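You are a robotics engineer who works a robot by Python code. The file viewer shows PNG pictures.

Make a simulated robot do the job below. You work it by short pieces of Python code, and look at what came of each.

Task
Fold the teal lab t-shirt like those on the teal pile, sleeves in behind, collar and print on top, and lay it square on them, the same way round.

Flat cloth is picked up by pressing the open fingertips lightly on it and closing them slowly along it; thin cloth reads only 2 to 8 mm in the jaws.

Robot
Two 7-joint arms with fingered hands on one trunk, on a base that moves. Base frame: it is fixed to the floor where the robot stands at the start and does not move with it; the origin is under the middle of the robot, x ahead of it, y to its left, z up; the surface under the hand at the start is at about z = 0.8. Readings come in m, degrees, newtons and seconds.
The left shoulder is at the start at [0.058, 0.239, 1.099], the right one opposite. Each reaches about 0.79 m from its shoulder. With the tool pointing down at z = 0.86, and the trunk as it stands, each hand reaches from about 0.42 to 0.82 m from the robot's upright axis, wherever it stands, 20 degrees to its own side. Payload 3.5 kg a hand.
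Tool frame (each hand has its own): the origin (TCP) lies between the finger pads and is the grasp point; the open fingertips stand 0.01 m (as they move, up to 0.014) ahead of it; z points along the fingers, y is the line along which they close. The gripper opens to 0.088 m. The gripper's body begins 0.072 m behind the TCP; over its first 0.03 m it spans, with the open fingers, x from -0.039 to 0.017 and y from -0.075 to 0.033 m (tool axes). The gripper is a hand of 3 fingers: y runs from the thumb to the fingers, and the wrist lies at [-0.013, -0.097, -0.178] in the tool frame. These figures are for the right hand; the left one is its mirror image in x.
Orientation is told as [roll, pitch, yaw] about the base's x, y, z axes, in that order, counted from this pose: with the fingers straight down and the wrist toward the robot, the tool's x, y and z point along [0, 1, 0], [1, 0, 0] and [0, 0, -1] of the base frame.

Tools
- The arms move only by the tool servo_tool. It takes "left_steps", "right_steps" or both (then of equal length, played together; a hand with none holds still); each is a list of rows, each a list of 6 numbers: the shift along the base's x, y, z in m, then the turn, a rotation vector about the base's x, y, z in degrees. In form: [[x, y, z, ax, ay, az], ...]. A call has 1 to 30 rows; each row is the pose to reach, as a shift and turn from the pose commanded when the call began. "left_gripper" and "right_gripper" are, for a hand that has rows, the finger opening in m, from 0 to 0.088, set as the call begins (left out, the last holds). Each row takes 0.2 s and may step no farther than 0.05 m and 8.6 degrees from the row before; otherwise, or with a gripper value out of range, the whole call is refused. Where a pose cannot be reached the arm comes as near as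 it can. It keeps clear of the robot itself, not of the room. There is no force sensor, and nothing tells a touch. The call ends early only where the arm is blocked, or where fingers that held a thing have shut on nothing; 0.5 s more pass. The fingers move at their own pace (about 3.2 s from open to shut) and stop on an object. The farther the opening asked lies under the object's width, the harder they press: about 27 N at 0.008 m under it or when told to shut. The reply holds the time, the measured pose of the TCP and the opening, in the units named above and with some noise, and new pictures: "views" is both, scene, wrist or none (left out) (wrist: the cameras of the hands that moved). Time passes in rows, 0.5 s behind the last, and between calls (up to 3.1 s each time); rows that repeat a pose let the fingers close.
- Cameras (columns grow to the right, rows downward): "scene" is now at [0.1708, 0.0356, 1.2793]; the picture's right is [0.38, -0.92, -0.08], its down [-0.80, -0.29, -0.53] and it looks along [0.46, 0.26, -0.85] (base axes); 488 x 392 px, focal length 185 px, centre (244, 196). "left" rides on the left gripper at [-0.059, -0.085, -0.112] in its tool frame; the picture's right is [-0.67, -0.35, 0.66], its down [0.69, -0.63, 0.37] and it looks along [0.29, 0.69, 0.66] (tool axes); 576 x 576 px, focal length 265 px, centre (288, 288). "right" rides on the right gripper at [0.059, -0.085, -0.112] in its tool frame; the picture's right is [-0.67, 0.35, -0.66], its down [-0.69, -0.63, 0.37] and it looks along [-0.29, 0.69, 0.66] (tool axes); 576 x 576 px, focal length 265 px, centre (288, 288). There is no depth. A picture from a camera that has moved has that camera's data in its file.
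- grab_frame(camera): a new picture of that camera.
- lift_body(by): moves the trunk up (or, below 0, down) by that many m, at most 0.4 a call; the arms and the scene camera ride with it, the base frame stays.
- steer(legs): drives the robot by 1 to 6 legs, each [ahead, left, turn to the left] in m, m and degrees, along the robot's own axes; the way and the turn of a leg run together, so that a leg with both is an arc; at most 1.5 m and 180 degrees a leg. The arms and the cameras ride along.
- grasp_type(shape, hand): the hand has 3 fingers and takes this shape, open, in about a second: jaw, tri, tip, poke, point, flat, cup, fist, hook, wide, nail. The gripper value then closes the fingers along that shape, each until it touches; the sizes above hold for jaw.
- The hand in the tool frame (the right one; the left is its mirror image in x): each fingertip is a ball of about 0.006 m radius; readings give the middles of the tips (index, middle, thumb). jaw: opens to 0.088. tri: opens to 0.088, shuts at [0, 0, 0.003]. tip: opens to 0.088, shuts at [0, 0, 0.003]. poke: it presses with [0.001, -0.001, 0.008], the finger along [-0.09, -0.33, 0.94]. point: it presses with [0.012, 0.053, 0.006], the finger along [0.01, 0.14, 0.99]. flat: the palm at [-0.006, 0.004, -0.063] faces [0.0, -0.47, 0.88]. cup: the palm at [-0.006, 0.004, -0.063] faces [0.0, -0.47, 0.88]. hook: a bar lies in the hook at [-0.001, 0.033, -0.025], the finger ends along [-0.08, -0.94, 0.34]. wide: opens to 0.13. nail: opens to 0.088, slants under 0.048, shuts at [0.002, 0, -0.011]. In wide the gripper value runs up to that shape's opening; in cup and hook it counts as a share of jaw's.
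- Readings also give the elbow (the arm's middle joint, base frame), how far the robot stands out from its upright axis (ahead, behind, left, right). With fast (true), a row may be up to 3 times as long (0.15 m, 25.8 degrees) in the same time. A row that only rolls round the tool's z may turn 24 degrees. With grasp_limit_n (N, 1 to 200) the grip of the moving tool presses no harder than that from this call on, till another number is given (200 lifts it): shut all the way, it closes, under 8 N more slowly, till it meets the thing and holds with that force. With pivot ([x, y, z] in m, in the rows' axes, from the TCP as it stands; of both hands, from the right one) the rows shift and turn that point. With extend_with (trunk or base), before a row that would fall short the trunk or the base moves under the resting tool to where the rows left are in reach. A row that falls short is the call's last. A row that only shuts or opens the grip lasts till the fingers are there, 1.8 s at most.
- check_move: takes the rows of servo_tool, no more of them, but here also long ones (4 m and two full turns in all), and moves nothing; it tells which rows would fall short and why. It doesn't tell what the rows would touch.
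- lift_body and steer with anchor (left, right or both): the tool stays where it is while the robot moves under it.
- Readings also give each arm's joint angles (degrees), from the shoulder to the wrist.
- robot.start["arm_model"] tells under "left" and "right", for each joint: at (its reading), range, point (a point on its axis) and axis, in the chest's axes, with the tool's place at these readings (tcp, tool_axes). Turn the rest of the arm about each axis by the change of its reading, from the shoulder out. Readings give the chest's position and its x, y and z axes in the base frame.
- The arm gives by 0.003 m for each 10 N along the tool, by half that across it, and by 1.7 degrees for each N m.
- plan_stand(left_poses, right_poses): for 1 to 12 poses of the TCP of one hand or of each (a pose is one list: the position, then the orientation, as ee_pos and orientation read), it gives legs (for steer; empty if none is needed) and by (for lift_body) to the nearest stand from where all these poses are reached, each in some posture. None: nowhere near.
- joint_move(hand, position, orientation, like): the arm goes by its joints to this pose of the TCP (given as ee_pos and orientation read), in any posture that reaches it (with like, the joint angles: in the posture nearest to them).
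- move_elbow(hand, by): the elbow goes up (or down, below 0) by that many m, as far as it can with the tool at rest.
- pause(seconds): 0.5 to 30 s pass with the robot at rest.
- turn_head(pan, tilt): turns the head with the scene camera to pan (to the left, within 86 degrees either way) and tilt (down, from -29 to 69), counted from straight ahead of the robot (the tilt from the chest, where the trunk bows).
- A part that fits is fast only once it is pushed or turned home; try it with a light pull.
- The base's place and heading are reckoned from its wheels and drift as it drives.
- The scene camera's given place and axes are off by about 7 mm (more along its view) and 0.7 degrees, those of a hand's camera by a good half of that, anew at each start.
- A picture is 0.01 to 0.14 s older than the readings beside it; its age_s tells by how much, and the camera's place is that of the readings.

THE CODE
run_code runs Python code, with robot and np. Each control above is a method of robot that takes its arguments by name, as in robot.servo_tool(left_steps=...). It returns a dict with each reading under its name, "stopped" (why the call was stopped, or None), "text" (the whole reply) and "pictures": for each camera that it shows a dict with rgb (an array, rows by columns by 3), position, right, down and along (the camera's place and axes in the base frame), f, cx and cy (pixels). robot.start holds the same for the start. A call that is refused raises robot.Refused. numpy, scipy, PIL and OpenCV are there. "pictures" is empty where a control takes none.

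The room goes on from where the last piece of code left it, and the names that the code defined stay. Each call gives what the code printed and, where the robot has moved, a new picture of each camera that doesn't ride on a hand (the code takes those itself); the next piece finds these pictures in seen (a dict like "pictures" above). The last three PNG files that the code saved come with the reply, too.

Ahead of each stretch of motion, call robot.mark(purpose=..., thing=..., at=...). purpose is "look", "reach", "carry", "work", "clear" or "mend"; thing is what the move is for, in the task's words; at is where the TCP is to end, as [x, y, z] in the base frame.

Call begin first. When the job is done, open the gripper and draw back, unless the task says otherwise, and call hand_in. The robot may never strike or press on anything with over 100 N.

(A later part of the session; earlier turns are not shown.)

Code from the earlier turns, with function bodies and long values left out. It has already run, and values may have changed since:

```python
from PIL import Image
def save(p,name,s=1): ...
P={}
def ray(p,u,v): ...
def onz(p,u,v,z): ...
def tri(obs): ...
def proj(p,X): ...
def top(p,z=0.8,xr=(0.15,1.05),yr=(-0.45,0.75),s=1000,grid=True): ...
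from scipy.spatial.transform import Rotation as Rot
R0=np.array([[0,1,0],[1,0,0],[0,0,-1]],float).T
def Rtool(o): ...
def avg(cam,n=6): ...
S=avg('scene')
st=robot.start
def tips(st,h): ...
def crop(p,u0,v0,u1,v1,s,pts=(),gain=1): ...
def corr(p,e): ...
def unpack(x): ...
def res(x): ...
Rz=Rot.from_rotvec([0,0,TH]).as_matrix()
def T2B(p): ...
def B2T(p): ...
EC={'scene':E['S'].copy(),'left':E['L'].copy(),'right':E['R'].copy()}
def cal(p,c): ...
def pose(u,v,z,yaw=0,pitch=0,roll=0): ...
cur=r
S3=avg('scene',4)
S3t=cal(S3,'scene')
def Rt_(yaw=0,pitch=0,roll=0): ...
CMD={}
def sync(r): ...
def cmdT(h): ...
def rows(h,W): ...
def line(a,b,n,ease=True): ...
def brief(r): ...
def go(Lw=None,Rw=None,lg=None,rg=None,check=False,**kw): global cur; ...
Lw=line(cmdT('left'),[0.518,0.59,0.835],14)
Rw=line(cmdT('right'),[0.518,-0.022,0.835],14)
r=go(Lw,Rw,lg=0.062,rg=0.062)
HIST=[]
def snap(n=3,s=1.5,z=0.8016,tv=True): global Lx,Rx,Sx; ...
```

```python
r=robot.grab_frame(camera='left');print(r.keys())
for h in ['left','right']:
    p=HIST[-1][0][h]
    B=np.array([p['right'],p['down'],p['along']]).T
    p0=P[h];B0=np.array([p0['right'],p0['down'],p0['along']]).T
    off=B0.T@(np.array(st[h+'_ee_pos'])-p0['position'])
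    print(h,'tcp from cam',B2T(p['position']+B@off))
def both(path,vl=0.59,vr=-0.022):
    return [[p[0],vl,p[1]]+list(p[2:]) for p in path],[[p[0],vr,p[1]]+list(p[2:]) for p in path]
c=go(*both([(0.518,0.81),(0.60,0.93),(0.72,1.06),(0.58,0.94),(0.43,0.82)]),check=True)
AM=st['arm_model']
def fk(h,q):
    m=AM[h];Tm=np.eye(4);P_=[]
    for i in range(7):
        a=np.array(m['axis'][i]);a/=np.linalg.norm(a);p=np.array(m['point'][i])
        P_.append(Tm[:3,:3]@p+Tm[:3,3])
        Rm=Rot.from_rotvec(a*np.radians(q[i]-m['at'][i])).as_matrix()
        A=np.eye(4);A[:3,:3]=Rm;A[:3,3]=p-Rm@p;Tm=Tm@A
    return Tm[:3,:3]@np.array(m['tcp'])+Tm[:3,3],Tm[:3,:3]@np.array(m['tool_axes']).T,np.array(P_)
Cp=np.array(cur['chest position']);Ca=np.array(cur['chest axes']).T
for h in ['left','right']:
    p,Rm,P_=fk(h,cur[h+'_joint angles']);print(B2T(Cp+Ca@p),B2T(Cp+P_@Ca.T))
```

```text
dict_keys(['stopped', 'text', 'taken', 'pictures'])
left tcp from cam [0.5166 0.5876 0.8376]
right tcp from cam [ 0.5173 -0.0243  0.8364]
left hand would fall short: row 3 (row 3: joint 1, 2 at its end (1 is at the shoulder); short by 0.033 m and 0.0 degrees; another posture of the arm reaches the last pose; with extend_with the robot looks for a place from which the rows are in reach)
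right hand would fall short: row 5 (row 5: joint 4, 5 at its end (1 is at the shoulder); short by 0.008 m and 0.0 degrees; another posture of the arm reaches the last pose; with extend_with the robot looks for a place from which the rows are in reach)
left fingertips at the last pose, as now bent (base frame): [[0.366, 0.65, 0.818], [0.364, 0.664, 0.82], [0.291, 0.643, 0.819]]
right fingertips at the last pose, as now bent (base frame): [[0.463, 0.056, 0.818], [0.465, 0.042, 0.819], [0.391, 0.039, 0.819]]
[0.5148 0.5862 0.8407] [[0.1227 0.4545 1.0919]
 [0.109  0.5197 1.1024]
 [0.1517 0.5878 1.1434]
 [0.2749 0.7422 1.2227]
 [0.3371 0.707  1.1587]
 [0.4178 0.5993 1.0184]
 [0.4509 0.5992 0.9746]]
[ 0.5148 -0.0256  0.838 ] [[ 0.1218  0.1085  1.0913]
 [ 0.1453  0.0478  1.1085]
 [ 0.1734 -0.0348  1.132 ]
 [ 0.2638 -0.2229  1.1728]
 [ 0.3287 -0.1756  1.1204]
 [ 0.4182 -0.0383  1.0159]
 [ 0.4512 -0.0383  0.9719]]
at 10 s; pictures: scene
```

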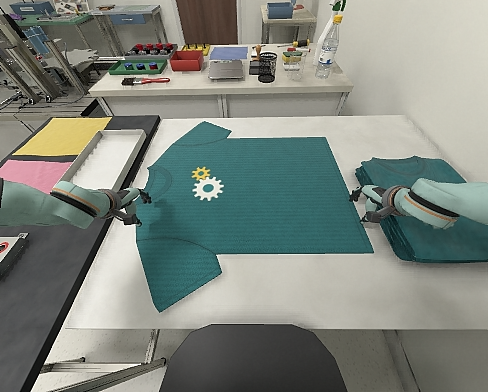

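```python
AX={h:np.array(AM[h]['axis'])/np.linalg.norm(AM[h]['axis'],axis=1)[:,None] for h in ['left','right']}
def rod(a,t):
    K=np.array([[0,-a[2],a[1]],[a[2],0,-a[0]],[-a[1],a[0],0]]);return np.eye(3)+np.sin(t)*K+(1-np.cos(t))*K@K
TA={h:(lambda U:U[0]@U[2])(np.linalg.svd(np.array(AM[h]['tool_axes']).T)) for h in AX}
def fkJ(h,q):
    m=AM[h];Rm=np.eye(3);t=np.zeros(3);P_=[];A_=[]
    for i in range(7):
        p=np.array(m['point'][i]);P_.append(Rm@p+t);A_.append(Rm@AX[h][i])
        Q=rod(AX[h][i],np.radians(q[i]-m['at'][i]));t=t+Rm@(p-Q@p);Rm=Rm@Q
    x=Rm@np.array(m['tcp'])+t;P_=np.array(P_);A_=np.array(A_)
    return x,Rm@TA[h],P_,np.vstack([np.cross(A_,x-P_).T,A_.T])
LIM=np.array(AM['left']['range'])
def chest(u0=None,v0=None,hd=0):
    Cp=B2T(cur['chest position']);Ca=Rz.T@np.array(cur['chest axes']).T
    if u0 is None: return Cp,Ca
    Q=Rot.from_euler('z',hd,degrees=True).as_matrix()
    return np.array([u0,v0,0])+Q@np.array([0.033,0,1.0984]),Q@Rot.from_euler('y',11.7,degrees=True).as_matrix()
def ik(h,w,q0,ch=None,it=60,marg=3,center=0.0):
    Cp,Ca=ch or chest();w=list(w)+[0]*(6-len(w))
    xt=Ca.T@(np.array(w[:3])-Cp);Rt=Ca.T@Rz.T@Rt_(*w[3:6])@R0
    q=np.array(q0,float)
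    for k in range(it):
        x,Rm,P_,J=fkJ(h,q);e=np.r_[xt-x,0.3*Rot.from_matrix(Rt@Rm.T).as_rotvec()];J=J*np.r_[1,1,1,.3,.3,.3][:,None]
        if np.linalg.norm(e)<2e-4 and (center==0 or k>25): break
        free=np.ones(7,bool)
        for _ in range(3):
            Jf=J*free;Ji=Jf.T@np.linalg.inv(Jf@Jf.T+1e-4*np.eye(6));dq=Ji@e
            if center and k<25:
                s=(q-LIM.mean(1))/(np.diff(LIM)[:,0]/2);dq=dq-(np.eye(7)*free-Ji@Jf)@(center*s**5)
            bad=((q<=LIM[:,0]+marg+1e-6)&(dq<0))|((q>=LIM[:,1]-marg-1e-6)&(dq>0))
            if not (bad&free).any(): break
            free&=~bad
        dq=np.degrees(dq);dq*=min(1,15/max(1e-9,abs(dq).max()));q=np.clip(q+dq,LIM[:,0]+marg,LIM[:,1]-marg)
    return q,np.linalg.norm(e),Cp+P_@Ca.T
rng=np.random.default_rng(0)
def sols(h,w,ch=None,n=40):
    out=[]
    for i in range(n):
        q,e,P_=ik(h,w,rng.uniform(LIM[:,0],LIM[:,1]),ch)
        if e<1e-3: out.append((q,P_[3]))
    return sorted(out,key=lambda a:(np.sign(a[0][5]),a[1][2]))
for w in [(0.518,0.59,0.81),(0.74,0.59,1.05,0,-20),(0.75,0.59,0.81)]:
    print(w)
    for q,e in sols('left',w,n=30): print('  ',np.round(q),e)
```

```text
(0.518, 0.59, 0.81)
   [  23.    3.   23.  126.   53. -125.   32.] [0.2121 0.5395 0.8011]
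   [  22.    5.   21.  126.   54. -124.   34.] [0.2088 0.5511 0.8012]
   [  20.   10.   18.  126.   56. -122.   39.] [0.2023 0.5771 0.8034]
   [  26.   -4.   28.  126.   48. -126.   25.] [0.2236 0.503  0.8045]
   [118. -13. 143. 126. -11. -82. -85.] [0.4012 0.3514 1.1255]
   [119. -12. 144. 126. -11. -82. -86.] [0.4021 0.3531 1.1287]
   [ 115.   83. -139.  127.   34.  -45.  119.] [0.3057 0.755  1.2024]
   [-58. 140.  35. 120.  37. -38. 121.] [0.2955 0.7305 1.2125]
   [ 32. -13.  37. 126. 132. 127. 104.] [0.2419 0.456  0.8178]
   [  27.   76.  -29.  126. -161.   75. -143.] [0.2161 0.802  1.0172]
   [  29.   79.  -33.  126. -160.   73. -139.] [0.2208 0.8041 1.0312]
   [111. -20. 134. 127. 121.  89.  54.] [0.3879 0.3342 1.0844]
   [  81.   90.  -98.  128. -161.   54. -108.] [0.2686 0.7904 1.1431]
(0.74, 0.59, 1.05, 0, -20)
   [  66.   23.   18.   88.   47. -108.   32.] [0.405  0.5841 0.9633]
   [  69.   15.   27.   89.   39. -110.   24.] [0.4123 0.5451 0.9641]
   [  73.    8.   36.   89.   31. -110.   16.] [0.4178 0.5087 0.9725]
   [ 63.  40.   0.  88.  60. -99.  45.] [0.386  0.6595 0.9878]
   [ 64.  49. -10.  88.  65. -92.  50.] [0.3749 0.6926 1.0136]
   [  85.   -3.   58.   90.   12. -104.   -5.] [0.4238 0.4389 1.0145]
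   [ 77.  70. -45.  89.  74. -70.  60.] [0.3482 0.7412 1.1076]
   [ 124.   76. -115.   90.   77.  -38.   71.] [0.3308 0.7172 1.241 ]
   [ 128.   74. -121.   90.   77.  -35.   73.] [0.3305 0.7109 1.2513]
   [ 133.   72. -131.   89.   76.  -30.   75.] [0.3305 0.6983 1.2682]
   [ 141.   66. -144.   89.   75.  -22.   80.] [0.332  0.6741 1.2927]
   [ 141.   66. -144.   89.   75.  -22.   80.] [0.3319 0.6742 1.2927]
   [ 141.   66. -144.   89.   75.  -22.   80.] [0.3319 0.6742 1.2927]
   [ 65.  25.  16.  88. 160. 107. 145.] [0.403  0.5932 0.9643]
   [ 72.  11.  33.  89. 143. 110. 128.] [0.4161 0.5209 0.9689]
   [ 82.  -1.  52.  89. 129. 106. 113.] [0.4231 0.455  1.001 ]
   [ 97.  -8.  76.  90. 119.  96. 101.] [0.423  0.4021 1.0613]
   [ 140.   67. -143.   89. -116.   22. -112.] [0.3319 0.6755 1.2916]
   [ 140.   66. -144.   89. -116.   22. -112.] [0.3319 0.6748 1.2922]
(0.75, 0.59, 0.81)
   [ 58.  14.  22.  63.  31. -88.  16.] [0.3793 0.5556 0.9144]
   [ 58.  14.  22.  63.  31. -88.  16.] [0.3795 0.5545 0.9145]
   [ 57.  20.  13.  63.  38. -87.  22.] [0.3758 0.5793 0.9162]
   [ 61.   8.  35.  64.  21. -88.   8.] [0.3856 0.5239 0.9189]
   [ 56.  28.  -1.  63.  48. -84.  29.] [0.3724 0.6144 0.9272]
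   [ 58.  39. -21.  63.  59. -76.  37.] [0.3722 0.6537 0.9558]
   [ 65.  50. -46.  64.  71. -64.  45.] [0.378  0.6838 1.0052]
   [ 100.   54. -120.   64.  100.  -27.   49.] [0.4124 0.6571 1.1351]
   [ 58.  13.  24.  63. 158.  88. 143.] [0.3801 0.5511 0.9145]
   [ 73.  -2.  64.  64. 131.  83. 122.] [0.4029 0.4659 0.9532]
   [  66.   51.  -48.   64. -142.   63. -169.] [0.3788 0.6853 1.0098]
   [  66.   51.  -48.   64. -142.   63. -169.] [0.3788 0.6853 1.0099]
   [  72.   54.  -62.   64. -133.   56. -162.] [0.384  0.6905 1.0368]
   [ 106.   50. -133.   64.  -79.   19. -146.] [0.42   0.6373 1.1522]
   [ 106.   50. -134.   64.  -78.   19. -146.] [0.4204 0.6359 1.1531]
   [ 106.   50. -134.   64.  -78.   19. -146.] [0.4206 0.6354 1.1535]
at 10 s; pictures: none, as the robot has not moved
```

```python
def rel(p,r):
    x,y,hd=r['robot x, y, heading'];Q=Rot.from_euler('z',-hd,degrees=True).as_matrix();q=dict(p)
    q['position']=Q@(p['position']-np.array([x,y,0]))
    for k in ['right','down','along']: q[k]=Q@p[k]
    return q
A=rel(corr(S,EC['scene']),st);Bq=rel(corr(S3,EC['scene']),cur);print(A['position'],Bq['position'])
for z in (0.6,0.7,0.8,0.9,1.0):
    print(z,[np.round(onz(A,u/3,v/3,z)[:2],3).tolist() for u,v in [(640,900),(700,866),(757,868),(990,975),(1060,1025)]])
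    print('   ',[np.round(onz(Bq,u/3,v/3,z)[:2],3).tolist() for u,v in [(500,1075),(572,995),(633,973),(875,973),(940,995),(1010,1075)]])
def track(h,q,seq):
    for name,ws,ch in seq:
        for a,b in zip(ws[:-1],ws[1:]):
            worst=0
            for w in line(a,b,5,False):
                q,e,P_=ik(h,w,q,ch,it=40,center=0.03);worst=max(worst,e)
            print(name,np.round(b,3),np.round(q),'err %.3f'%worst,'elb',np.round(P_[3],2))
    return q
for h,q0,v,um,vp in [('left',[60,85,-70,127,15,-65,60],0.59,0.49,-0.135),('right',cur['right_joint angles'],-0.022,0.685,-0.33),('right',[60,85,-70,127,15,-65,60],-0.022,0.685,-0.33)]:
    print(h,q0)
    track(h,q0,[('f',[(0.518,v,0.83),(0.518,v,0.81),(0.72,v,1.05,0,-15),(0.45,v,0.81),(0.725,v,0.81),(0.45,v,1.05,0,20),(0.725,v,0.81),(0.65,v,0.9)],None),
     ('m',[(0.65,v,0.9),(um,0.3,0.9,80),(um,0.3,0.81,80),(um,0.3,1.15,80),(0.58,0.3+(vp+0.232),1.2,0,-20)],chest(0.04,0.22,15)),
     ('p',[(0.58,-0.1+vp+0.232,1.2,0,-20),(0.70,vp,1.19,0,-30),(0.375,vp,0.875,0,0)],chest(-0.05,-0.05,-10))])
```

```text
[0.1653 0.041  1.2827] [0.1828 0.0114 1.2877]
0.6 [[0.136, 0.208], [0.192, 0.16], [0.213, 0.101], [0.211, -0.145], [0.197, -0.209]]
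    [[0.127, 0.238], [0.188, 0.181], [0.206, 0.122], [0.207, -0.124], [0.189, -0.186], [0.129, -0.238]]
0.7 [[0.141, 0.184], [0.188, 0.143], [0.206, 0.092], [0.204, -0.117], [0.192, -0.173]]
    [[0.135, 0.205], [0.187, 0.156], [0.203, 0.106], [0.203, -0.105], [0.188, -0.157], [0.137, -0.202]]
0.8 [[0.145, 0.159], [0.184, 0.125], [0.199, 0.083], [0.198, -0.09], [0.187, -0.136]]
    [[0.143, 0.172], [0.186, 0.132], [0.199, 0.09], [0.2, -0.085], [0.187, -0.129], [0.145, -0.165]]
0.9 [[0.149, 0.135], [0.18, 0.108], [0.192, 0.074], [0.191, -0.063], [0.183, -0.099]]
    [[0.151, 0.139], [0.186, 0.107], [0.196, 0.074], [0.196, -0.065], [0.186, -0.1], [0.153, -0.129]]
1.0 [[0.153, 0.11], [0.176, 0.09], [0.185, 0.066], [0.184, -0.036], [0.178, -0.063]]
    [[0.159, 0.106], [0.185, 0.082], [0.193, 0.058], [0.193, -0.045], [0.185, -0.071], [0.16, -0.093]]
left [60, 85, -70, 127, 15, -65, 60]
f [0.518 0.59  0.81 ] [ 51.  88. -61. 127.  55. -62.  90.] err 0.000 elb [0.24 0.8  1.09]
f [  0.72   0.59   1.05   0.   -15.  ] [ 83.  74. -52.  91.  82. -72.  62.] err 0.000 elb [0.34 0.75 1.13]
f [0.45 0.59 0.81] [ 41.  96. -59. 140.  46. -62. 100.] err 0.000 elb [0.21 0.81 1.12]
f [0.725 0.59  0.81 ] [ 68.  58. -59.  74.  74. -59.  53.] err 0.000 elb [0.37 0.71 1.03]
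f [ 0.45  0.59  1.05  0.   20.  ] [  89.  103.  -53.  125.  136. -105.   81.] err 0.000 elb [0.21 0.8  1.2 ]
f [0.725 0.59  0.81 ] [ 68.  58. -60.  74.  74. -59.  53.] err 0.000 elb [0.37 0.71 1.03]
f [0.65 0.59 0.9 ] [ 69.  76. -56. 101.  81. -71.  68.] err 0.000 elb [0.32 0.77 1.09]
m [ 0.49  0.3   0.9  80.  ] [ 146.    2. -129.   85.  152.  -83.  169.] err 0.000 elb [0.31 0.36 1.27]
m [ 0.49  0.3   0.81 80.  ] [ 138.   -9. -137.   80.  149.  -73.  169.] err 0.000 elb [0.32 0.33 1.21]
m [ 0.49  0.3   1.15 80.  ] [ 156.   24. -112.   79.  161. -118.  169.] err 0.038 elb [0.26 0.44 1.36]
m [  0.58    0.397   1.2     0.    -20.   ] [123.  56. -70. 100.  96. -87.  89.] err 0.000 elb [0.27 0.64 1.26]
p [  0.7    -0.135   1.19    0.    -30.   ] [119.  29. -73.  49.  69. -81.  86.] err 0.000 elb [0.36 0.1  1.22]
p [ 0.375 -0.135  0.875  0.     0.   ] [ 106.   32.  -91.  119.   93. -111.  159.] err 0.000 elb [0.38 0.13 1.14]
right [98.0, 92.3, -111.7, 130.0, -156.8, 52.6, -107.3]
f [ 0.518 -0.022  0.81 ] [  76.   90.  -91.  128. -161.   56. -111.] err 0.000 elb [ 0.27 -0.23  1.13]
f [  0.72   -0.022   1.05    0.    -15.   ] [ 108.   78.  -89.   91. -125.   56. -145.] err 0.000 elb [ 0.33 -0.17  1.2 ]
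f [ 0.45  -0.022  0.81 ] [  12.   87.  -22.  138. -161.   70. -132.] err 0.018 elb [ 0.19 -0.26  1.1 ]
f [ 0.725 -0.022  0.81 ] [  78.   61.  -77.   74. -129.   50. -149.] err 0.000 elb [ 0.38 -0.15  1.07]
f [ 0.45  -0.022  1.05   0.    20.   ] [ 114.  103.  -81.  126. -108.  100. -163.] err 0.000 elb [ 0.21 -0.23  1.21]
f [ 0.725 -0.022  0.81 ] [  89.   61.  -97.   74. -120.   41. -141.] err 0.000 elb [ 0.39 -0.14  1.11]
f [ 0.65  -0.022  0.9  ] [ 103.   79. -103.  101. -125.   50. -134.] err 0.000 elb [ 0.33 -0.18  1.18]
m [ 0.685  0.3    0.9   80.   ] [ 126.   52. -130.   90.  -88.   10. -169.] err 0.135 elb [ 0.47 -0.05  1.21]
m [ 0.685  0.3    0.81  80.   ] [ 115.   45. -130.   82.  -88.    4. -169.] err 0.128 elb [ 0.49 -0.02  1.16]
m [ 0.685  0.3    1.15  80.   ] [ 156.   70. -131.   95.  -85.   31. -169.] err 0.260 elb [ 0.38 -0.12  1.31]
m [  0.58    0.202   1.2     0.    -20.   ] [ 149.   69. -100.  115. -133.  100. -122.] err 0.126 elb [ 0.38 -0.09  1.33]
p [  0.7   -0.33   1.19   0.   -30.  ] [ 122.   45.  -95.   49. -104.   42. -159.] err 0.000 elb [ 0.25 -0.41  1.24]
p [ 0.375 -0.33   0.875  0.     0.   ] [ 105.   79. -107.  133. -152.   62. -110.] err 0.000 elb [ 0.14 -0.56  1.18]
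right [60, 85, -70, 127, 15, -65, 60]
f [ 0.518 -0.022  0.81 ] [ 51.  87. -61. 127.  55. -64.  91.] err 0.000 elb [ 0.25 -0.24  1.09]
f [  0.72   -0.022   1.05    0.    -15.   ] [ 83.  73. -52.  91.  81. -73.  62.] err 0.000 elb [ 0.34 -0.18  1.13]
f [ 0.45  -0.022  0.81 ] [ 42.  95. -58. 140.  47. -64. 100.] err 0.000 elb [ 0.21 -0.25  1.11]
f [ 0.725 -0.022  0.81 ] [ 68.  57. -59.  74.  73. -60.  54.] err 0.000 elb [ 0.37 -0.15  1.03]
f [ 0.45  -0.022  1.05   0.    20.   ] [  90.  101.  -54.  125.  136. -106.   82.] err 0.000 elb [ 0.22 -0.23  1.2 ]
f [ 0.725 -0.022  0.81 ] [ 69.  58. -60.  74.  73. -59.  54.] err 0.000 elb [ 0.37 -0.15  1.03]
f [ 0.65  -0.022  0.9  ] [ 69.  75. -56. 101.  81. -72.  68.] err 0.000 elb [ 0.32 -0.2   1.09]
m [ 0.685  0.3    0.9   80.   ] [ 81.  40. -52.  65. 112. -77.  -8.] err 0.000 elb [ 0.49 -0.01  1.05]
m [ 0.685  0.3    0.81  80.   ] [ 72.  33. -46.  59. 103. -72. -17.] err 0.000 elb [0.47 0.01 0.99]
m [ 0.685  0.3    1.15  80.   ] [ 108.   35.  -38.   44.  126. -112.    6.] err 0.000 elb [0.48 0.05 1.18]
m [  0.58    0.202   1.2     0.    -20.   ] [ 126.   68.  -71.  115.  111. -122.  126.] err 0.000 elb [ 0.43 -0.09  1.27]
p [  0.7   -0.33   1.19   0.   -30.  ] [107.  40. -51.  48.  73. -61.  41.] err 0.000 elb [ 0.27 -0.41  1.18]
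p [ 0.375 -0.33   0.875  0.     0.   ] [ 66.  77. -60. 133.  71. -82.  93.] err 0.000 elb [ 0.12 -0.58  1.08]
at 10 s; pictures: none, as the robot has not moved
```

```python
for h,q0,v,um,vp in [('left',[81,90,-98,128,-161,54,-108],0.59,0.49,-0.135),('left',[60,85,-70,127,15,-65,60],0.59,0.49,-0.135),('right',[60,85,-70,127,15,-65,60],-0.022,0.685,-0.33)]:
    print(h,q0)
    track(h,q0,[('f',[(0.518,v,0.83),(0.518,v,0.81),(0.72,v,1.05,0,-15),(0.46,v,0.81),(0.43,v,0.83,0,10),(0.735,v,0.81),(0.45,v,1.05,0,20),(0.735,v,0.81),(0.65,v,0.9)],None),
     ('m',[(0.65,v,0.9),(um,0.3,0.9,70),(um,0.3,0.81,70),(um,0.3,1.0,60),(0.55,0.3+(vp+0.232),1.2,0,-20)],chest(0.035,0.2,20)),
     ('p',[(0.55,-0.1+vp+0.232,1.2,0,-20),(0.70,vp,1.19,-25 if h=='left' else -10,-45),(0.375,vp,0.875,0,0)],chest(0.035,0.11,-15))])
```

```text
left [81, 90, -98, 128, -161, 54, -108]
f [0.518 0.59  0.81 ] [  70.   90.  -84.  128. -160.   56. -113.] err 0.000 elb [0.26 0.8  1.13]
f [  0.72   0.59   1.05   0.   -15.  ] [ 105.   79.  -85.   92. -125.   56. -146.] err 0.000 elb [0.33 0.74 1.2 ]
f [0.46 0.59 0.81] [  21.   89.  -32.  136. -161.   67. -128.] err 0.007 elb [0.19 0.82 1.08]
f [ 0.43  0.59  0.83  0.   10.  ] [  33.   97.  -41.  140. -147.   69. -129.] err 0.001 elb [0.2  0.82 1.12]
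f [0.735 0.59  0.81 ] [  79.   60.  -78.   70. -126.   49. -152.] err 0.000 elb [0.38 0.7  1.07]
f [ 0.45  0.59  1.05  0.   20.  ] [ 114.  104.  -81.  126. -108.  100. -164.] err 0.000 elb [0.21 0.79 1.21]
f [0.735 0.59  0.81 ] [  89.   60.  -97.   70. -116.   40. -145.] err 0.000 elb [0.39 0.69 1.1 ]
f [0.65 0.59 0.9 ] [ 103.   79. -103.  101. -125.   50. -134.] err 0.000 elb [0.33 0.75 1.18]
m [ 0.49  0.3   0.9  70.  ] [ 127.   11. -106.   87. -119.  106.  -68.] err 0.000 elb [0.33 0.44 1.22]
m [ 0.49  0.3   0.81 70.  ] [ 120.    4. -113.   82. -118.   96.  -60.] err 0.000 elb [0.34 0.42 1.16]
m [ 0.49  0.3   1.   60.  ] [ 141.   19. -105.   91. -110.  103.  -81.] err 0.000 elb [0.29 0.45 1.29]
m [  0.55    0.397   1.2     0.    -20.   ] [ 140.   57.  -92.  101. -118.   67. -133.] err 0.000 elb [0.2  0.61 1.32]
p [  0.7    -0.135   1.19  -25.    -45.   ] [ 135.   31. -106.   72. -151.   55.  -97.] err 0.000 elb [0.42 0.22 1.28]
p [ 0.375 -0.135  0.875  0.     0.   ] [ 132.    2. -104.   93. -123.   90.  -72.] err 0.000 elb [0.37 0.09 1.22]
left [60, 85, -70, 127, 15, -65, 60]
f [0.518 0.59  0.81 ] [ 51.  88. -61. 127.  55. -62.  90.] err 0.000 elb [0.24 0.8  1.09]
f [  0.72   0.59   1.05   0.   -15.  ] [ 83.  74. -52.  91.  82. -72.  62.] err 0.000 elb [0.34 0.75 1.13]
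f [0.46 0.59 0.81] [ 42.  95. -59. 138.  47. -62.  99.] err 0.000 elb [0.21 0.81 1.11]
f [ 0.43  0.59  0.83  0.   10.  ] [ 44.  99. -54. 141.  68. -66.  90.] err 0.000 elb [0.21 0.81 1.14]
f [0.735 0.59  0.81 ] [ 66.  55. -54.  70.  73. -61.  50.] err 0.000 elb [0.37 0.7  1.02]
f [ 0.45  0.59  1.05  0.   20.  ] [  84.  102.  -48.  125.  136. -106.   82.] err 0.000 elb [0.22 0.8  1.19]
f [0.735 0.59  0.81 ] [ 67.  55. -55.  70.  73. -61.  50.] err 0.000 elb [0.37 0.7  1.02]
f [0.65 0.59 0.9 ] [ 66.  74. -51. 101.  81. -74.  67.] err 0.000 elb [0.32 0.77 1.08]
m [ 0.49  0.3   0.9  70.  ] [ 139.    6. -118.   86.  135.  -89.  169.] err 0.000 elb [0.31 0.39 1.25]
m [ 0.49  0.3   0.81 70.  ] [ 132.   -3. -127.   81.  130.  -78.  169.] err 0.000 elb [0.32 0.36 1.2 ]
m [ 0.49  0.3   1.   60.  ] [ 147.   17. -111.   91.  136.  -94.  158.] err 0.000 elb [0.28 0.43 1.31]
m [  0.55    0.397   1.2     0.    -20.   ] [126.  55. -73. 101.  97. -82.  86.] err 0.000 elb [0.23 0.63 1.27]
p [  0.7    -0.135   1.19  -25.    -45.   ] [117.  31. -75.  72.  49. -69.  96.] err 0.000 elb [0.46 0.24 1.21]
p [ 0.375 -0.135  0.875  0.     0.   ] [ 117.    4.  -92.   93.  106. -111.  167.] err 0.000 elb [0.41 0.11 1.16]
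right [60, 85, -70, 127, 15, -65, 60]
f [ 0.518 -0.022  0.81 ] [ 51.  87. -61. 127.  55. -64.  91.] err 0.000 elb [ 0.25 -0.24  1.09]
f [  0.72   -0.022   1.05    0.    -15.   ] [ 83.  73. -52.  91.  81. -73.  62.] err 0.000 elb [ 0.34 -0.18  1.13]
f [ 0.46  -0.022  0.81 ] [ 43.  94. -58. 139.  48. -64.  99.] err 0.000 elb [ 0.21 -0.25  1.11]
f [ 0.43  -0.022  0.83   0.    10.   ] [ 45.  98. -54. 141.  69. -68.  91.] err 0.000 elb [ 0.21 -0.25  1.13]
f [ 0.735 -0.022  0.81 ] [ 67.  54. -54.  70.  72. -62.  50.] err 0.000 elb [ 0.37 -0.14  1.02]
f [ 0.45  -0.022  1.05   0.    20.   ] [  86.  101.  -49.  125.  137. -107.   83.] err 0.000 elb [ 0.22 -0.23  1.19]
f [ 0.735 -0.022  0.81 ] [ 68.  55. -55.  70.  73. -61.  51.] err 0.000 elb [ 0.37 -0.14  1.02]
f [ 0.65  -0.022  0.9  ] [ 66.  73. -52. 101.  81. -75.  68.] err 0.000 elb [ 0.32 -0.2   1.08]
m [ 0.685  0.3    0.9   70.   ] [ 77.  46. -51.  75. 102. -73.   9.] err 0.000 elb [ 0.5  -0.03  1.04]
m [ 0.685  0.3    0.81  70.   ] [ 68.  40. -49.  70.  94. -66.   1.] err 0.000 elb [ 0.48 -0.02  0.99]
m [ 0.685  0.3    1.    60.   ] [ 86.  49. -47.  78. 103. -85.  29.] err 0.000 elb [ 0.5  -0.02  1.09]
m [  0.55    0.202   1.2     0.    -20.   ] [ 133.   72.  -77.  120.  119. -127.  136.] err 0.000 elb [ 0.43 -0.09  1.29]
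p [  0.7   -0.33   1.19 -10.   -45.  ] [ 92.  62. -50.  78.  54. -50.  59.] err 0.000 elb [ 0.25 -0.38  1.14]
p [ 0.375 -0.33   0.875  0.     0.   ] [ 53. 105. -59. 130.  73. -42.  57.] err 0.000 elb [ 0.03 -0.44  1.17]
at 10 s; pictures: none, as the robot has not moved
```

```python
robot.mark(purpose='mend',thing='arm posture for folding the teal lab t-shirt',at=list(T2B([0.53,0.57,0.95])))
r=go(line(cmdT('left'),[0.53,0.57,0.95],5),line(cmdT('right'),[0.53,0.0,0.95],5))
qL,e,PL=ik('left',(0.53,0.57,0.94),[100,88,-100,125,-135,60,-125]);print(qL,e,PL[3])
qR,e,PR=ik('right',(0.53,0.0,0.94),[80,88,-80,125,85,-70,90]);print(qR,e,PR[3])
# preview straight joint-space paths
for h,qq in (('left',qL),('right',qR)):
    q0=np.array(cur[h+'_joint angles']);Cp,Ca=chest()
    for s in np.linspace(0,1,7):
        x,Rm,P_,J=fkJ(h,q0+(qq-q0)*s);print(h,np.round(Cp+Ca@x,2),np.round(Cp+Ca@P_[3],2))
```

```text
["left joints allow a turn about the tool's z of: [20.0, -70.0]", "right joints allow a turn about the tool's z of: [320.0, -30.0]"]
t 10.9 stopped None
left T [0.5285 0.5675 0.9534] ypr [-0.1  0.1  0.3] cmd [0.53 0.57 0.95] gap 0.0646 elb [0.233  0.7402 1.269 ] 
   q [-23.2, 132.9, 29.3, 125.3, 85.4, -46.1, 85.7] tips [[-0.0048, 0.0367, 0.0037], [0.009, 0.037, 0.0031], [0.0001, -0.0377, 0.0037]]
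right T [ 0.5291 -0.0026  0.9516] ypr [-0.1  0.2 -0. ] cmd [0.53 0.   0.95] gap 0.0634 elb [ 0.2421 -0.2178  1.211 ] 
   q [117.1, 96.7, -107.7, 131.6, -132.8, 64.1, -127.4] tips [[0.0048, 0.0367, 0.004], [-0.0087, 0.0366, 0.0031], [-0.0001, -0.037, 0.0032]]
chest [0.0856 0.2837 1.0976] [-0.178, 0.276]
[ 105.8214   96.8293  -98.01    131.3745 -135.2648   64.3225 -127.4093] 0.00011291134798888649 [0.2466 0.7866 1.1969]
[ 86.4145  94.941  -74.7956 131.3268  82.578  -71.4421  87.9962] 1.0446458372622766e-06 [ 0.251  -0.2287  1.17  ]
left [0.53 0.57 0.96] [0.23 0.74 1.27]
left [0.57 0.61 1.02] [0.19 0.76 1.26]
left [0.59 0.6  1.07] [0.17 0.78 1.24]
left [0.57 0.56 1.08] [0.16 0.8  1.21]
left [0.53 0.51 1.03] [0.18 0.8  1.19]
left [0.51 0.51 0.96] [0.21 0.8  1.18]
left [0.53 0.57 0.94] [0.25 0.79 1.2 ]
right [ 0.53 -0.    0.95] [ 0.24 -0.22  1.21]
right [0.5  0.1  0.98] [ 0.25 -0.22  1.2 ]
right [0.52 0.15 1.05] [ 0.25 -0.22  1.2 ]
right [0.58 0.13 1.1 ] [ 0.25 -0.22  1.19]
right [0.61 0.07 1.07] [ 0.25 -0.23  1.18]
right [0.6  0.02 1.  ] [ 0.25 -0.23  1.18]
right [ 0.53 -0.    0.94] [ 0.25 -0.23  1.17]
at 11 s; pictures: scene
```

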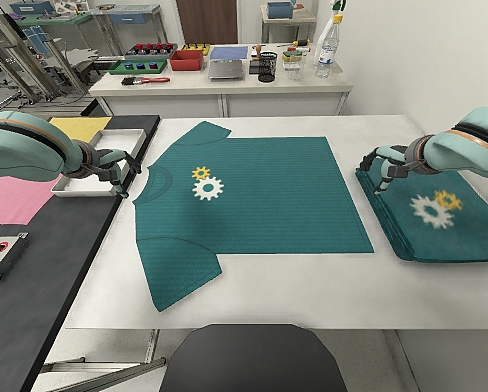

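```python
for h,qq,v in (('left',qL,0.585),('right',qR,-0.015)):
    ps=pose(0.52,v,0.91)
    q,e,_=ik(h,(0.52,v,0.91),qq)
    robot.mark(purpose='mend',thing='arm posture for folding the teal lab t-shirt',at=[float(a) for a in ps[:3]])
    try:
        r=robot.joint_move(hand=h,position=[float(a) for a in ps[:3]],orientation=[float(a) for a in ps[3:]],like=[float(a) for a in q]);cur=r
        CMD[h]=(T2B([0.52,v,0.91]),Rt_());brief(r)
    except robot.Refused as ex: print(h,ex)
c=go(*both([(0.518,0.81),(0.60,0.93),(0.72,1.06,0,-15),(0.58,0.94),(0.45,0.82,0,5),(0.43,0.83,0,10),(0.725,0.81),(0.45,1.05,0,15),(0.725,0.81)]),check=True)
```

```text
t 14.9 stopped None
left T [0.5201 0.5859 0.9104] ypr [0.2 0.1 0. ] cmd [0.52  0.585 0.91 ] gap 0.0646 elb [0.2341 0.7967 1.184 ] 
   q [96.2, 99.1, -93.6, 133.2, -140.1, 61.7, -125.1] tips [[-0.0048, 0.0367, 0.0037], [0.009, 0.037, 0.0031], [0.0001, -0.0377, 0.0037]]
right T [ 0.5293 -0.0017  0.9517] ypr [-0.1  0.2 -0. ] cmd [0.53 0.   0.95] gap 0.0634 elb [ 0.2421 -0.2178  1.211 ] 
   q [117.1, 96.6, -107.7, 131.7, -132.8, 64.1, -127.3] tips [[0.0048, 0.0367, 0.004], [-0.0087, 0.0366, 0.0031], [-0.0001, -0.037, 0.0032]]
chest [0.0859 0.2839 1.0976] [-0.178, 0.276]
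t 18.6 stopped None
left T [0.5201 0.5857 0.9105] ypr [ 0.2  0.1 -0.1] cmd [0.52  0.585 0.91 ] gap 0.0646 elb [0.2351 0.7966 1.184 ] 
   q [96.1, 99.0, -93.7, 133.1, -140.1, 61.6, -125.0] tips [[-0.0048, 0.0367, 0.0037], [0.009, 0.037, 0.0031], [0.0001, -0.0377, 0.0037]]
right T [ 0.5201 -0.0141  0.9102] ypr [0.1 0.  0. ] cmd [ 0.52  -0.015  0.91 ] gap 0.0634 elb [ 0.2345 -0.2337  1.165 ] 
   q [79.2, 97.6, -74.0, 133.1, 75.2, -66.0, 87.7] tips [[0.0048, 0.0367, 0.004], [-0.0087, 0.0366, 0.0031], [-0.0001, -0.037, 0.0032]]
chest [0.0856 0.2838 1.0981] [-0.178, 0.276]
every row is in reach
left fingertips at the last pose, as now bent (base frame): [[0.658, 0.7, 0.806], [0.656, 0.714, 0.807], [0.583, 0.693, 0.807]]
right fingertips at the last pose, as now bent (base frame): [[0.755, 0.106, 0.806], [0.757, 0.092, 0.807], [0.683, 0.089, 0.807]]
at 19 s; pictures: scene
```

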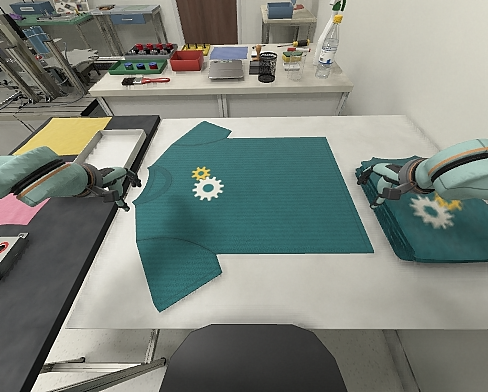

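```python
VL,VR=0.591,-0.021
robot.mark(purpose='reach',thing='teal lab t-shirt',at=[float(a) for a in T2B([0.518,VL,0.809])])
Lw,Rw=both([(0.518,z) for z in (0.885,0.855,0.83,0.818,0.812,0.809)],VL,VR)
r=go(Lw,Rw)
snap(tv=False)
```

```text
["left joints allow a turn about the tool's z of: [30.0, -10.0]", "right joints allow a turn about the tool's z of: [60.0, -30.0]"]
t 20.2 stopped None
left T [0.5178 0.591  0.8112] ypr [ 0.2 -0.1 -0.1] cmd [0.518 0.591 0.809] gap 0.06 elb [0.2678 0.7923 1.147 ] 
   q [84.4, 91.0, -100.4, 128.6, -161.2, 53.9, -107.1] tips [[-0.0044, 0.0361, 0.003], [0.0091, 0.0359, 0.0035], [-0.0006, -0.0344, 0.0032]]
right T [ 0.5182 -0.0205  0.8111] ypr [ 0.1 -0.3 -0.1] cmd [ 0.518 -0.021  0.809] gap 0.0635 elb [ 0.2549 -0.233   1.117 ] 
   q [65.6, 90.0, -77.8, 128.5, 52.0, -59.1, 95.6] tips [[0.0048, 0.0367, 0.004], [-0.0087, 0.0366, 0.0031], [-0.0001, -0.037, 0.0032]]
chest [0.0852 0.284  1.0968] [-0.178, 0.276]
at 21 s; pictures: scene, s.png, w.png
```

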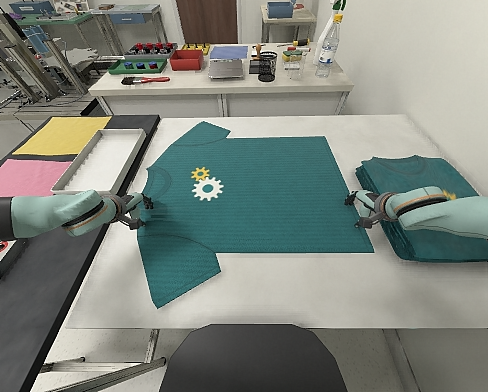

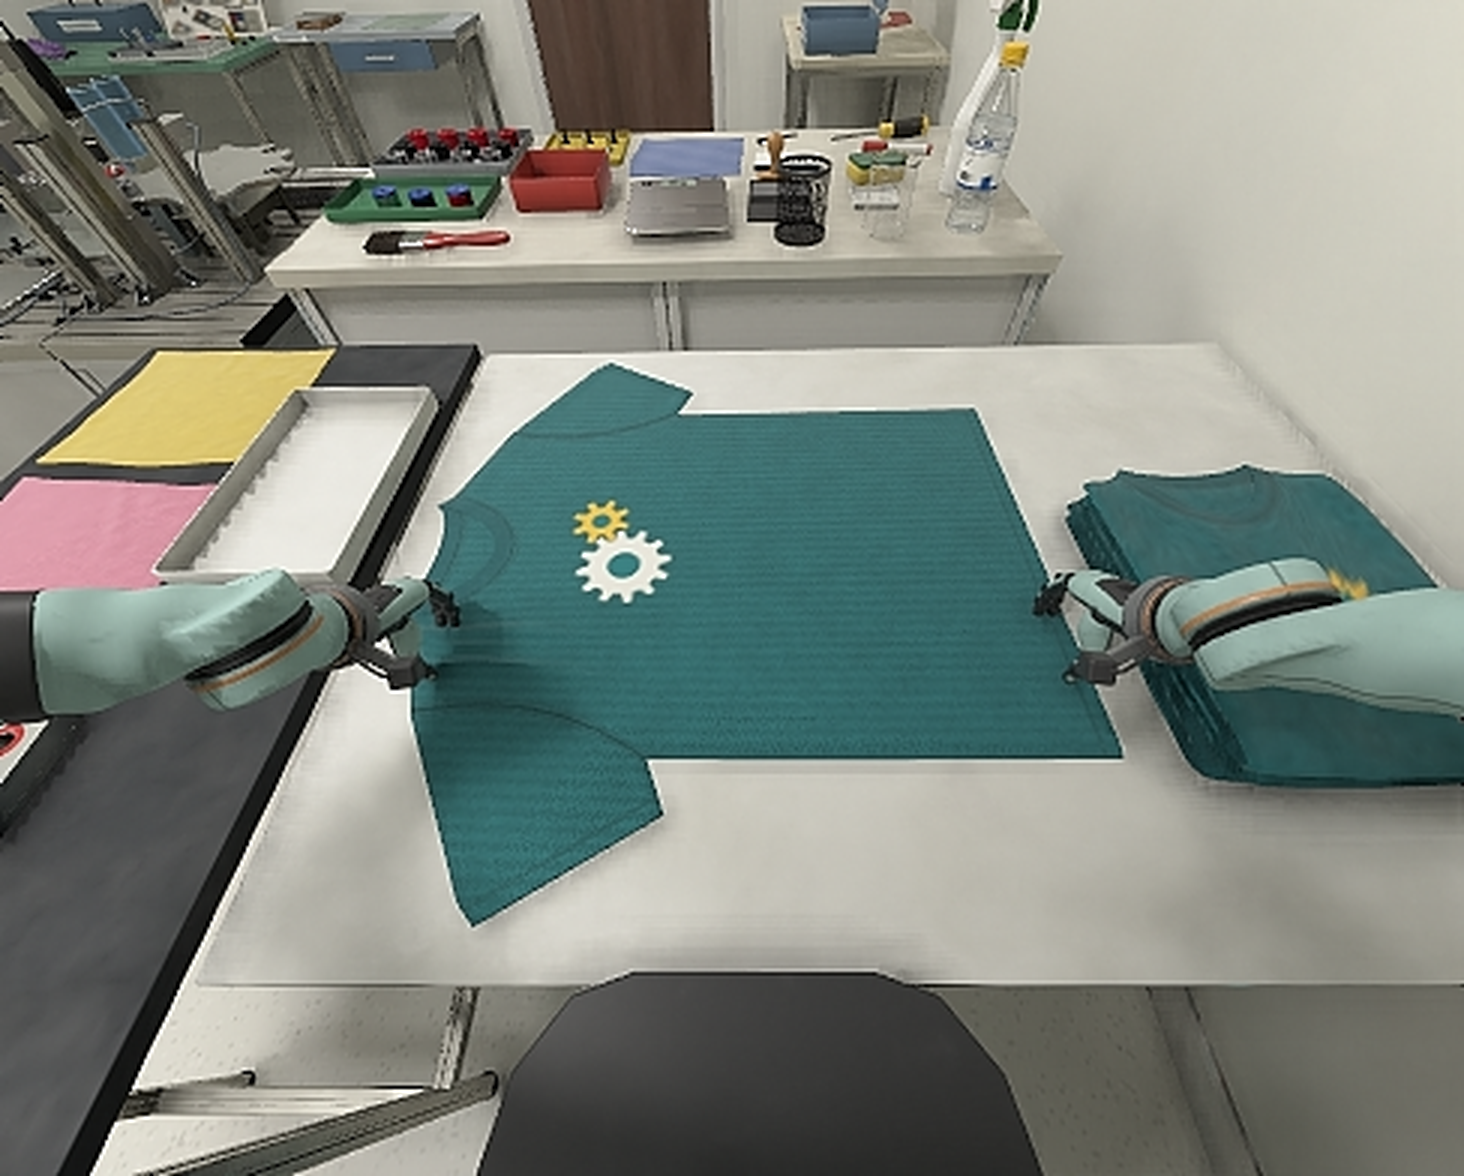

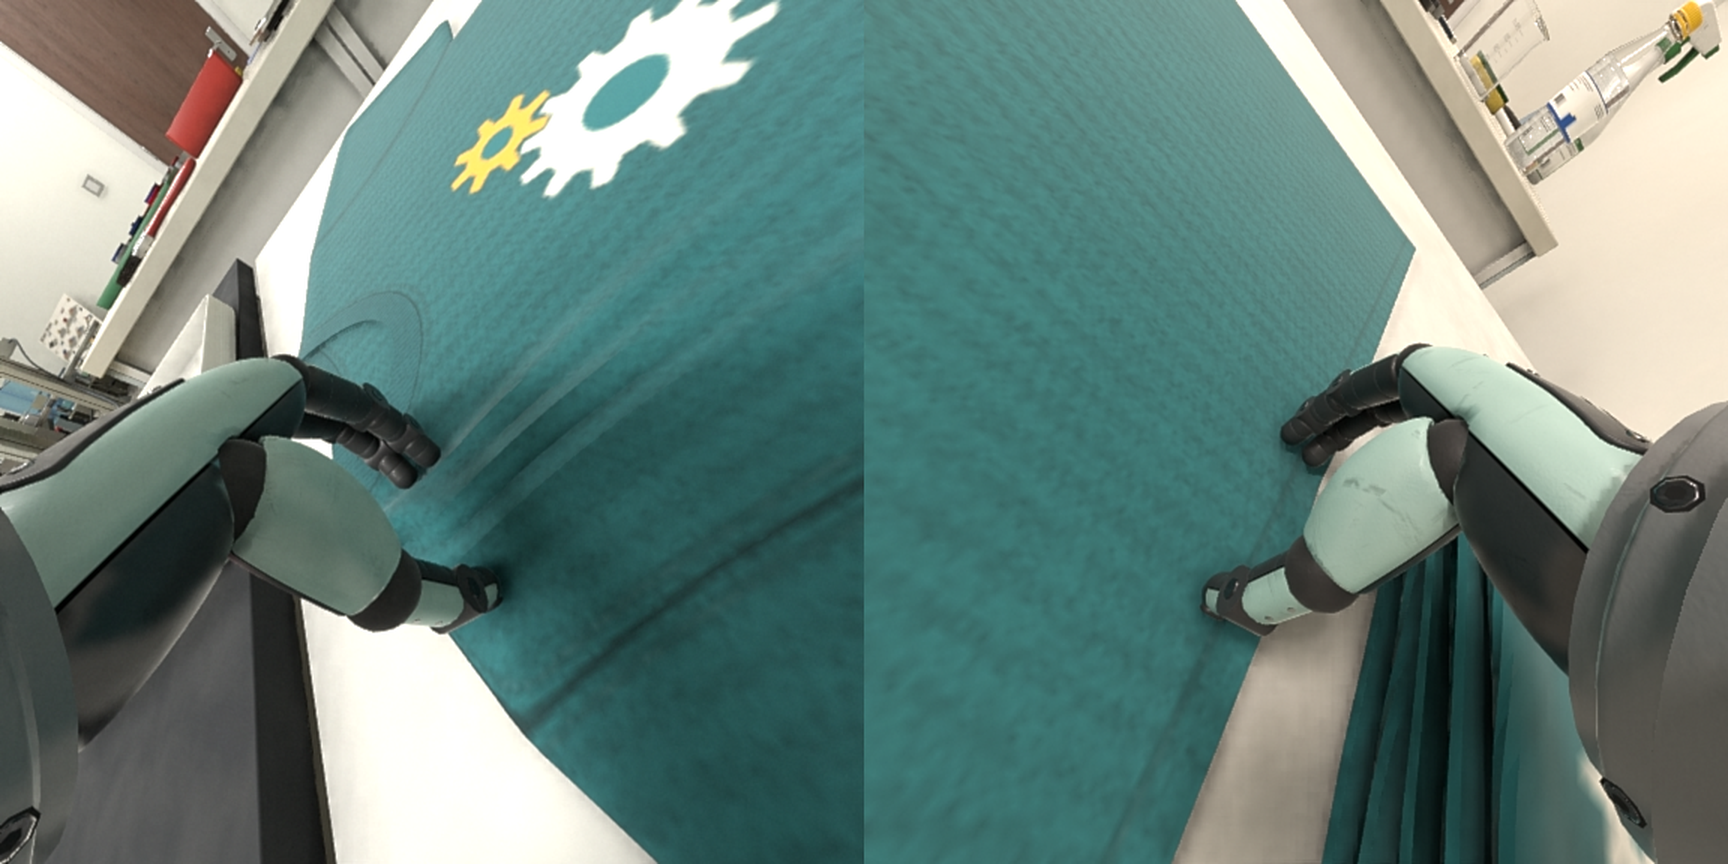

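```python
Lw,Rw=both([(0.518,0.809)]*3,VL,VR)
r=go(Lw,Rw,lg=0,rg=0)
snap(tv=False)
```

```text
["left joints allow a turn about the tool's z of: [30.0, -10.0]", "right joints allow a turn about the tool's z of: [60.0, -30.0]"]
t 24.9 stopped None
left T [0.5176 0.591  0.8119] ypr [ 0.2  0.  -0.1] cmd [0.518 0.591 0.809] gap 0.0048 elb [0.2678 0.7923 1.147 ] 
   q [84.5, 91.0, -100.4, 128.6, -160.9, 53.8, -107.3] tips [[-0.0054, 0.0099, 0.0042], [0.007, 0.0084, 0.0022], [-0.004, -0.0028, -0.0007]]
right T [ 0.5178 -0.0205  0.8117] ypr [ 0.1 -0.1 -0.1] cmd [ 0.518 -0.021  0.809] gap 0.0 elb [ 0.2549 -0.233   1.117 ] 
   q [65.8, 90.1, -77.8, 128.5, 52.4, -59.1, 95.4] tips [[0.005, 0.0008, 0.0026], [-0.0102, 0.003, 0.0034], [0.0002, -0.0116, 0.0026]]
chest [0.0847 0.284  1.0967] [-0.178, 0.276]
at 25 s; pictures: scene, s.png, w.png
```

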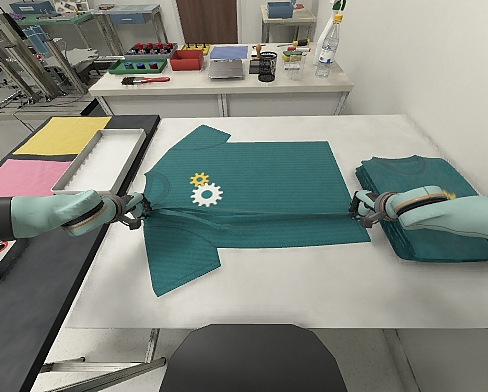

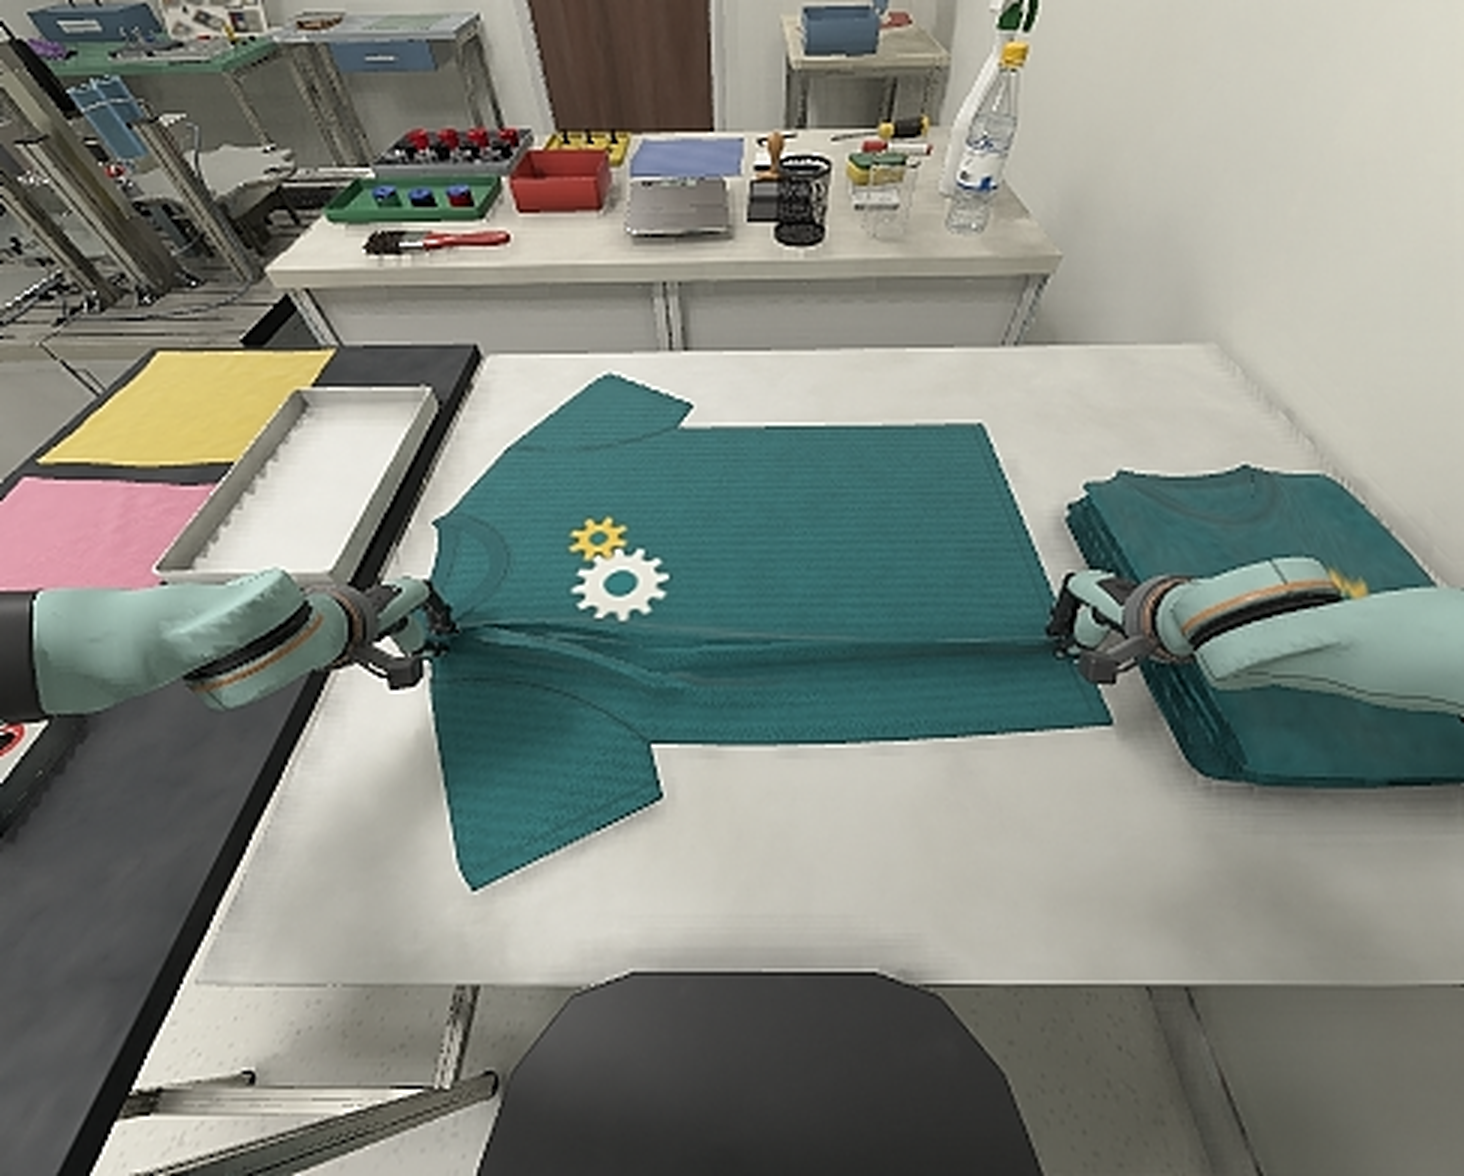

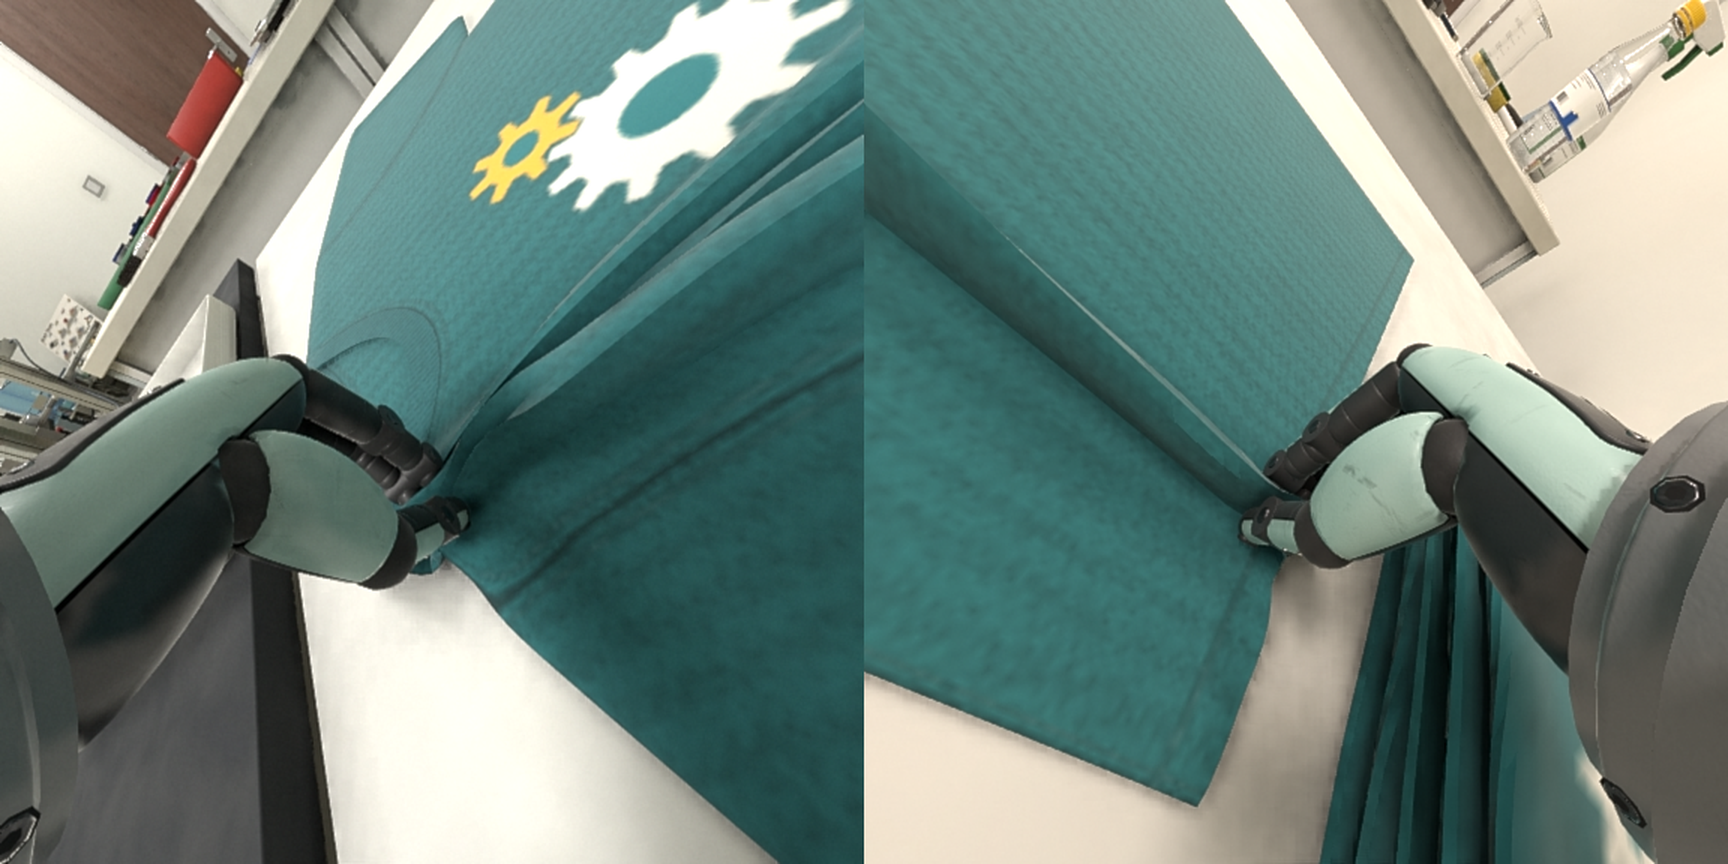

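```python
robot.mark(purpose='work',thing='teal lab t-shirt: fold the near side and sleeve in behind',at=[float(a) for a in T2B([0.46,VL,0.815])])
Lw,Rw=both([(0.519,0.817),(0.524,0.83),(0.535,0.848),(0.55,0.868),(0.565,0.885)],VL+0.001,VR-0.001)
r=go(Lw,Rw)
snap(tv=False)
```

```text
["left joints allow a turn about the tool's z of: [30.0, -350.0]", "right joints allow a turn about the tool's z of: [70.0, -130.0]"]
t 27.0 stopped None
left T [0.5649 0.5922 0.8844] ypr [ 0.2  0.2 -0.1] cmd [0.565 0.592 0.885] gap 0.0046 elb [0.2698 0.7857 1.173 ] 
   q [95.4, 92.0, -96.6, 122.6, -139.5, 56.0, -124.7] tips [[-0.0061, 0.01, 0.0033], [0.007, 0.0084, 0.0022], [-0.004, -0.0028, -0.0007]]
right T [ 0.5656 -0.022   0.8849] ypr [ 0.2 -0.1 -0.1] cmd [ 0.565 -0.022  0.885] gap 0.0 elb [ 0.265  -0.2265  1.142 ] 
   q [76.6, 90.7, -73.8, 122.4, 73.1, -62.8, 82.5] tips [[0.005, 0.0008, 0.0026], [-0.0102, 0.003, 0.0034], [0.0002, -0.0116, 0.0026]]
chest [0.0868 0.2839 1.0965] [-0.178, 0.276]
at 28 s; pictures: scene, s.png, w.png
```

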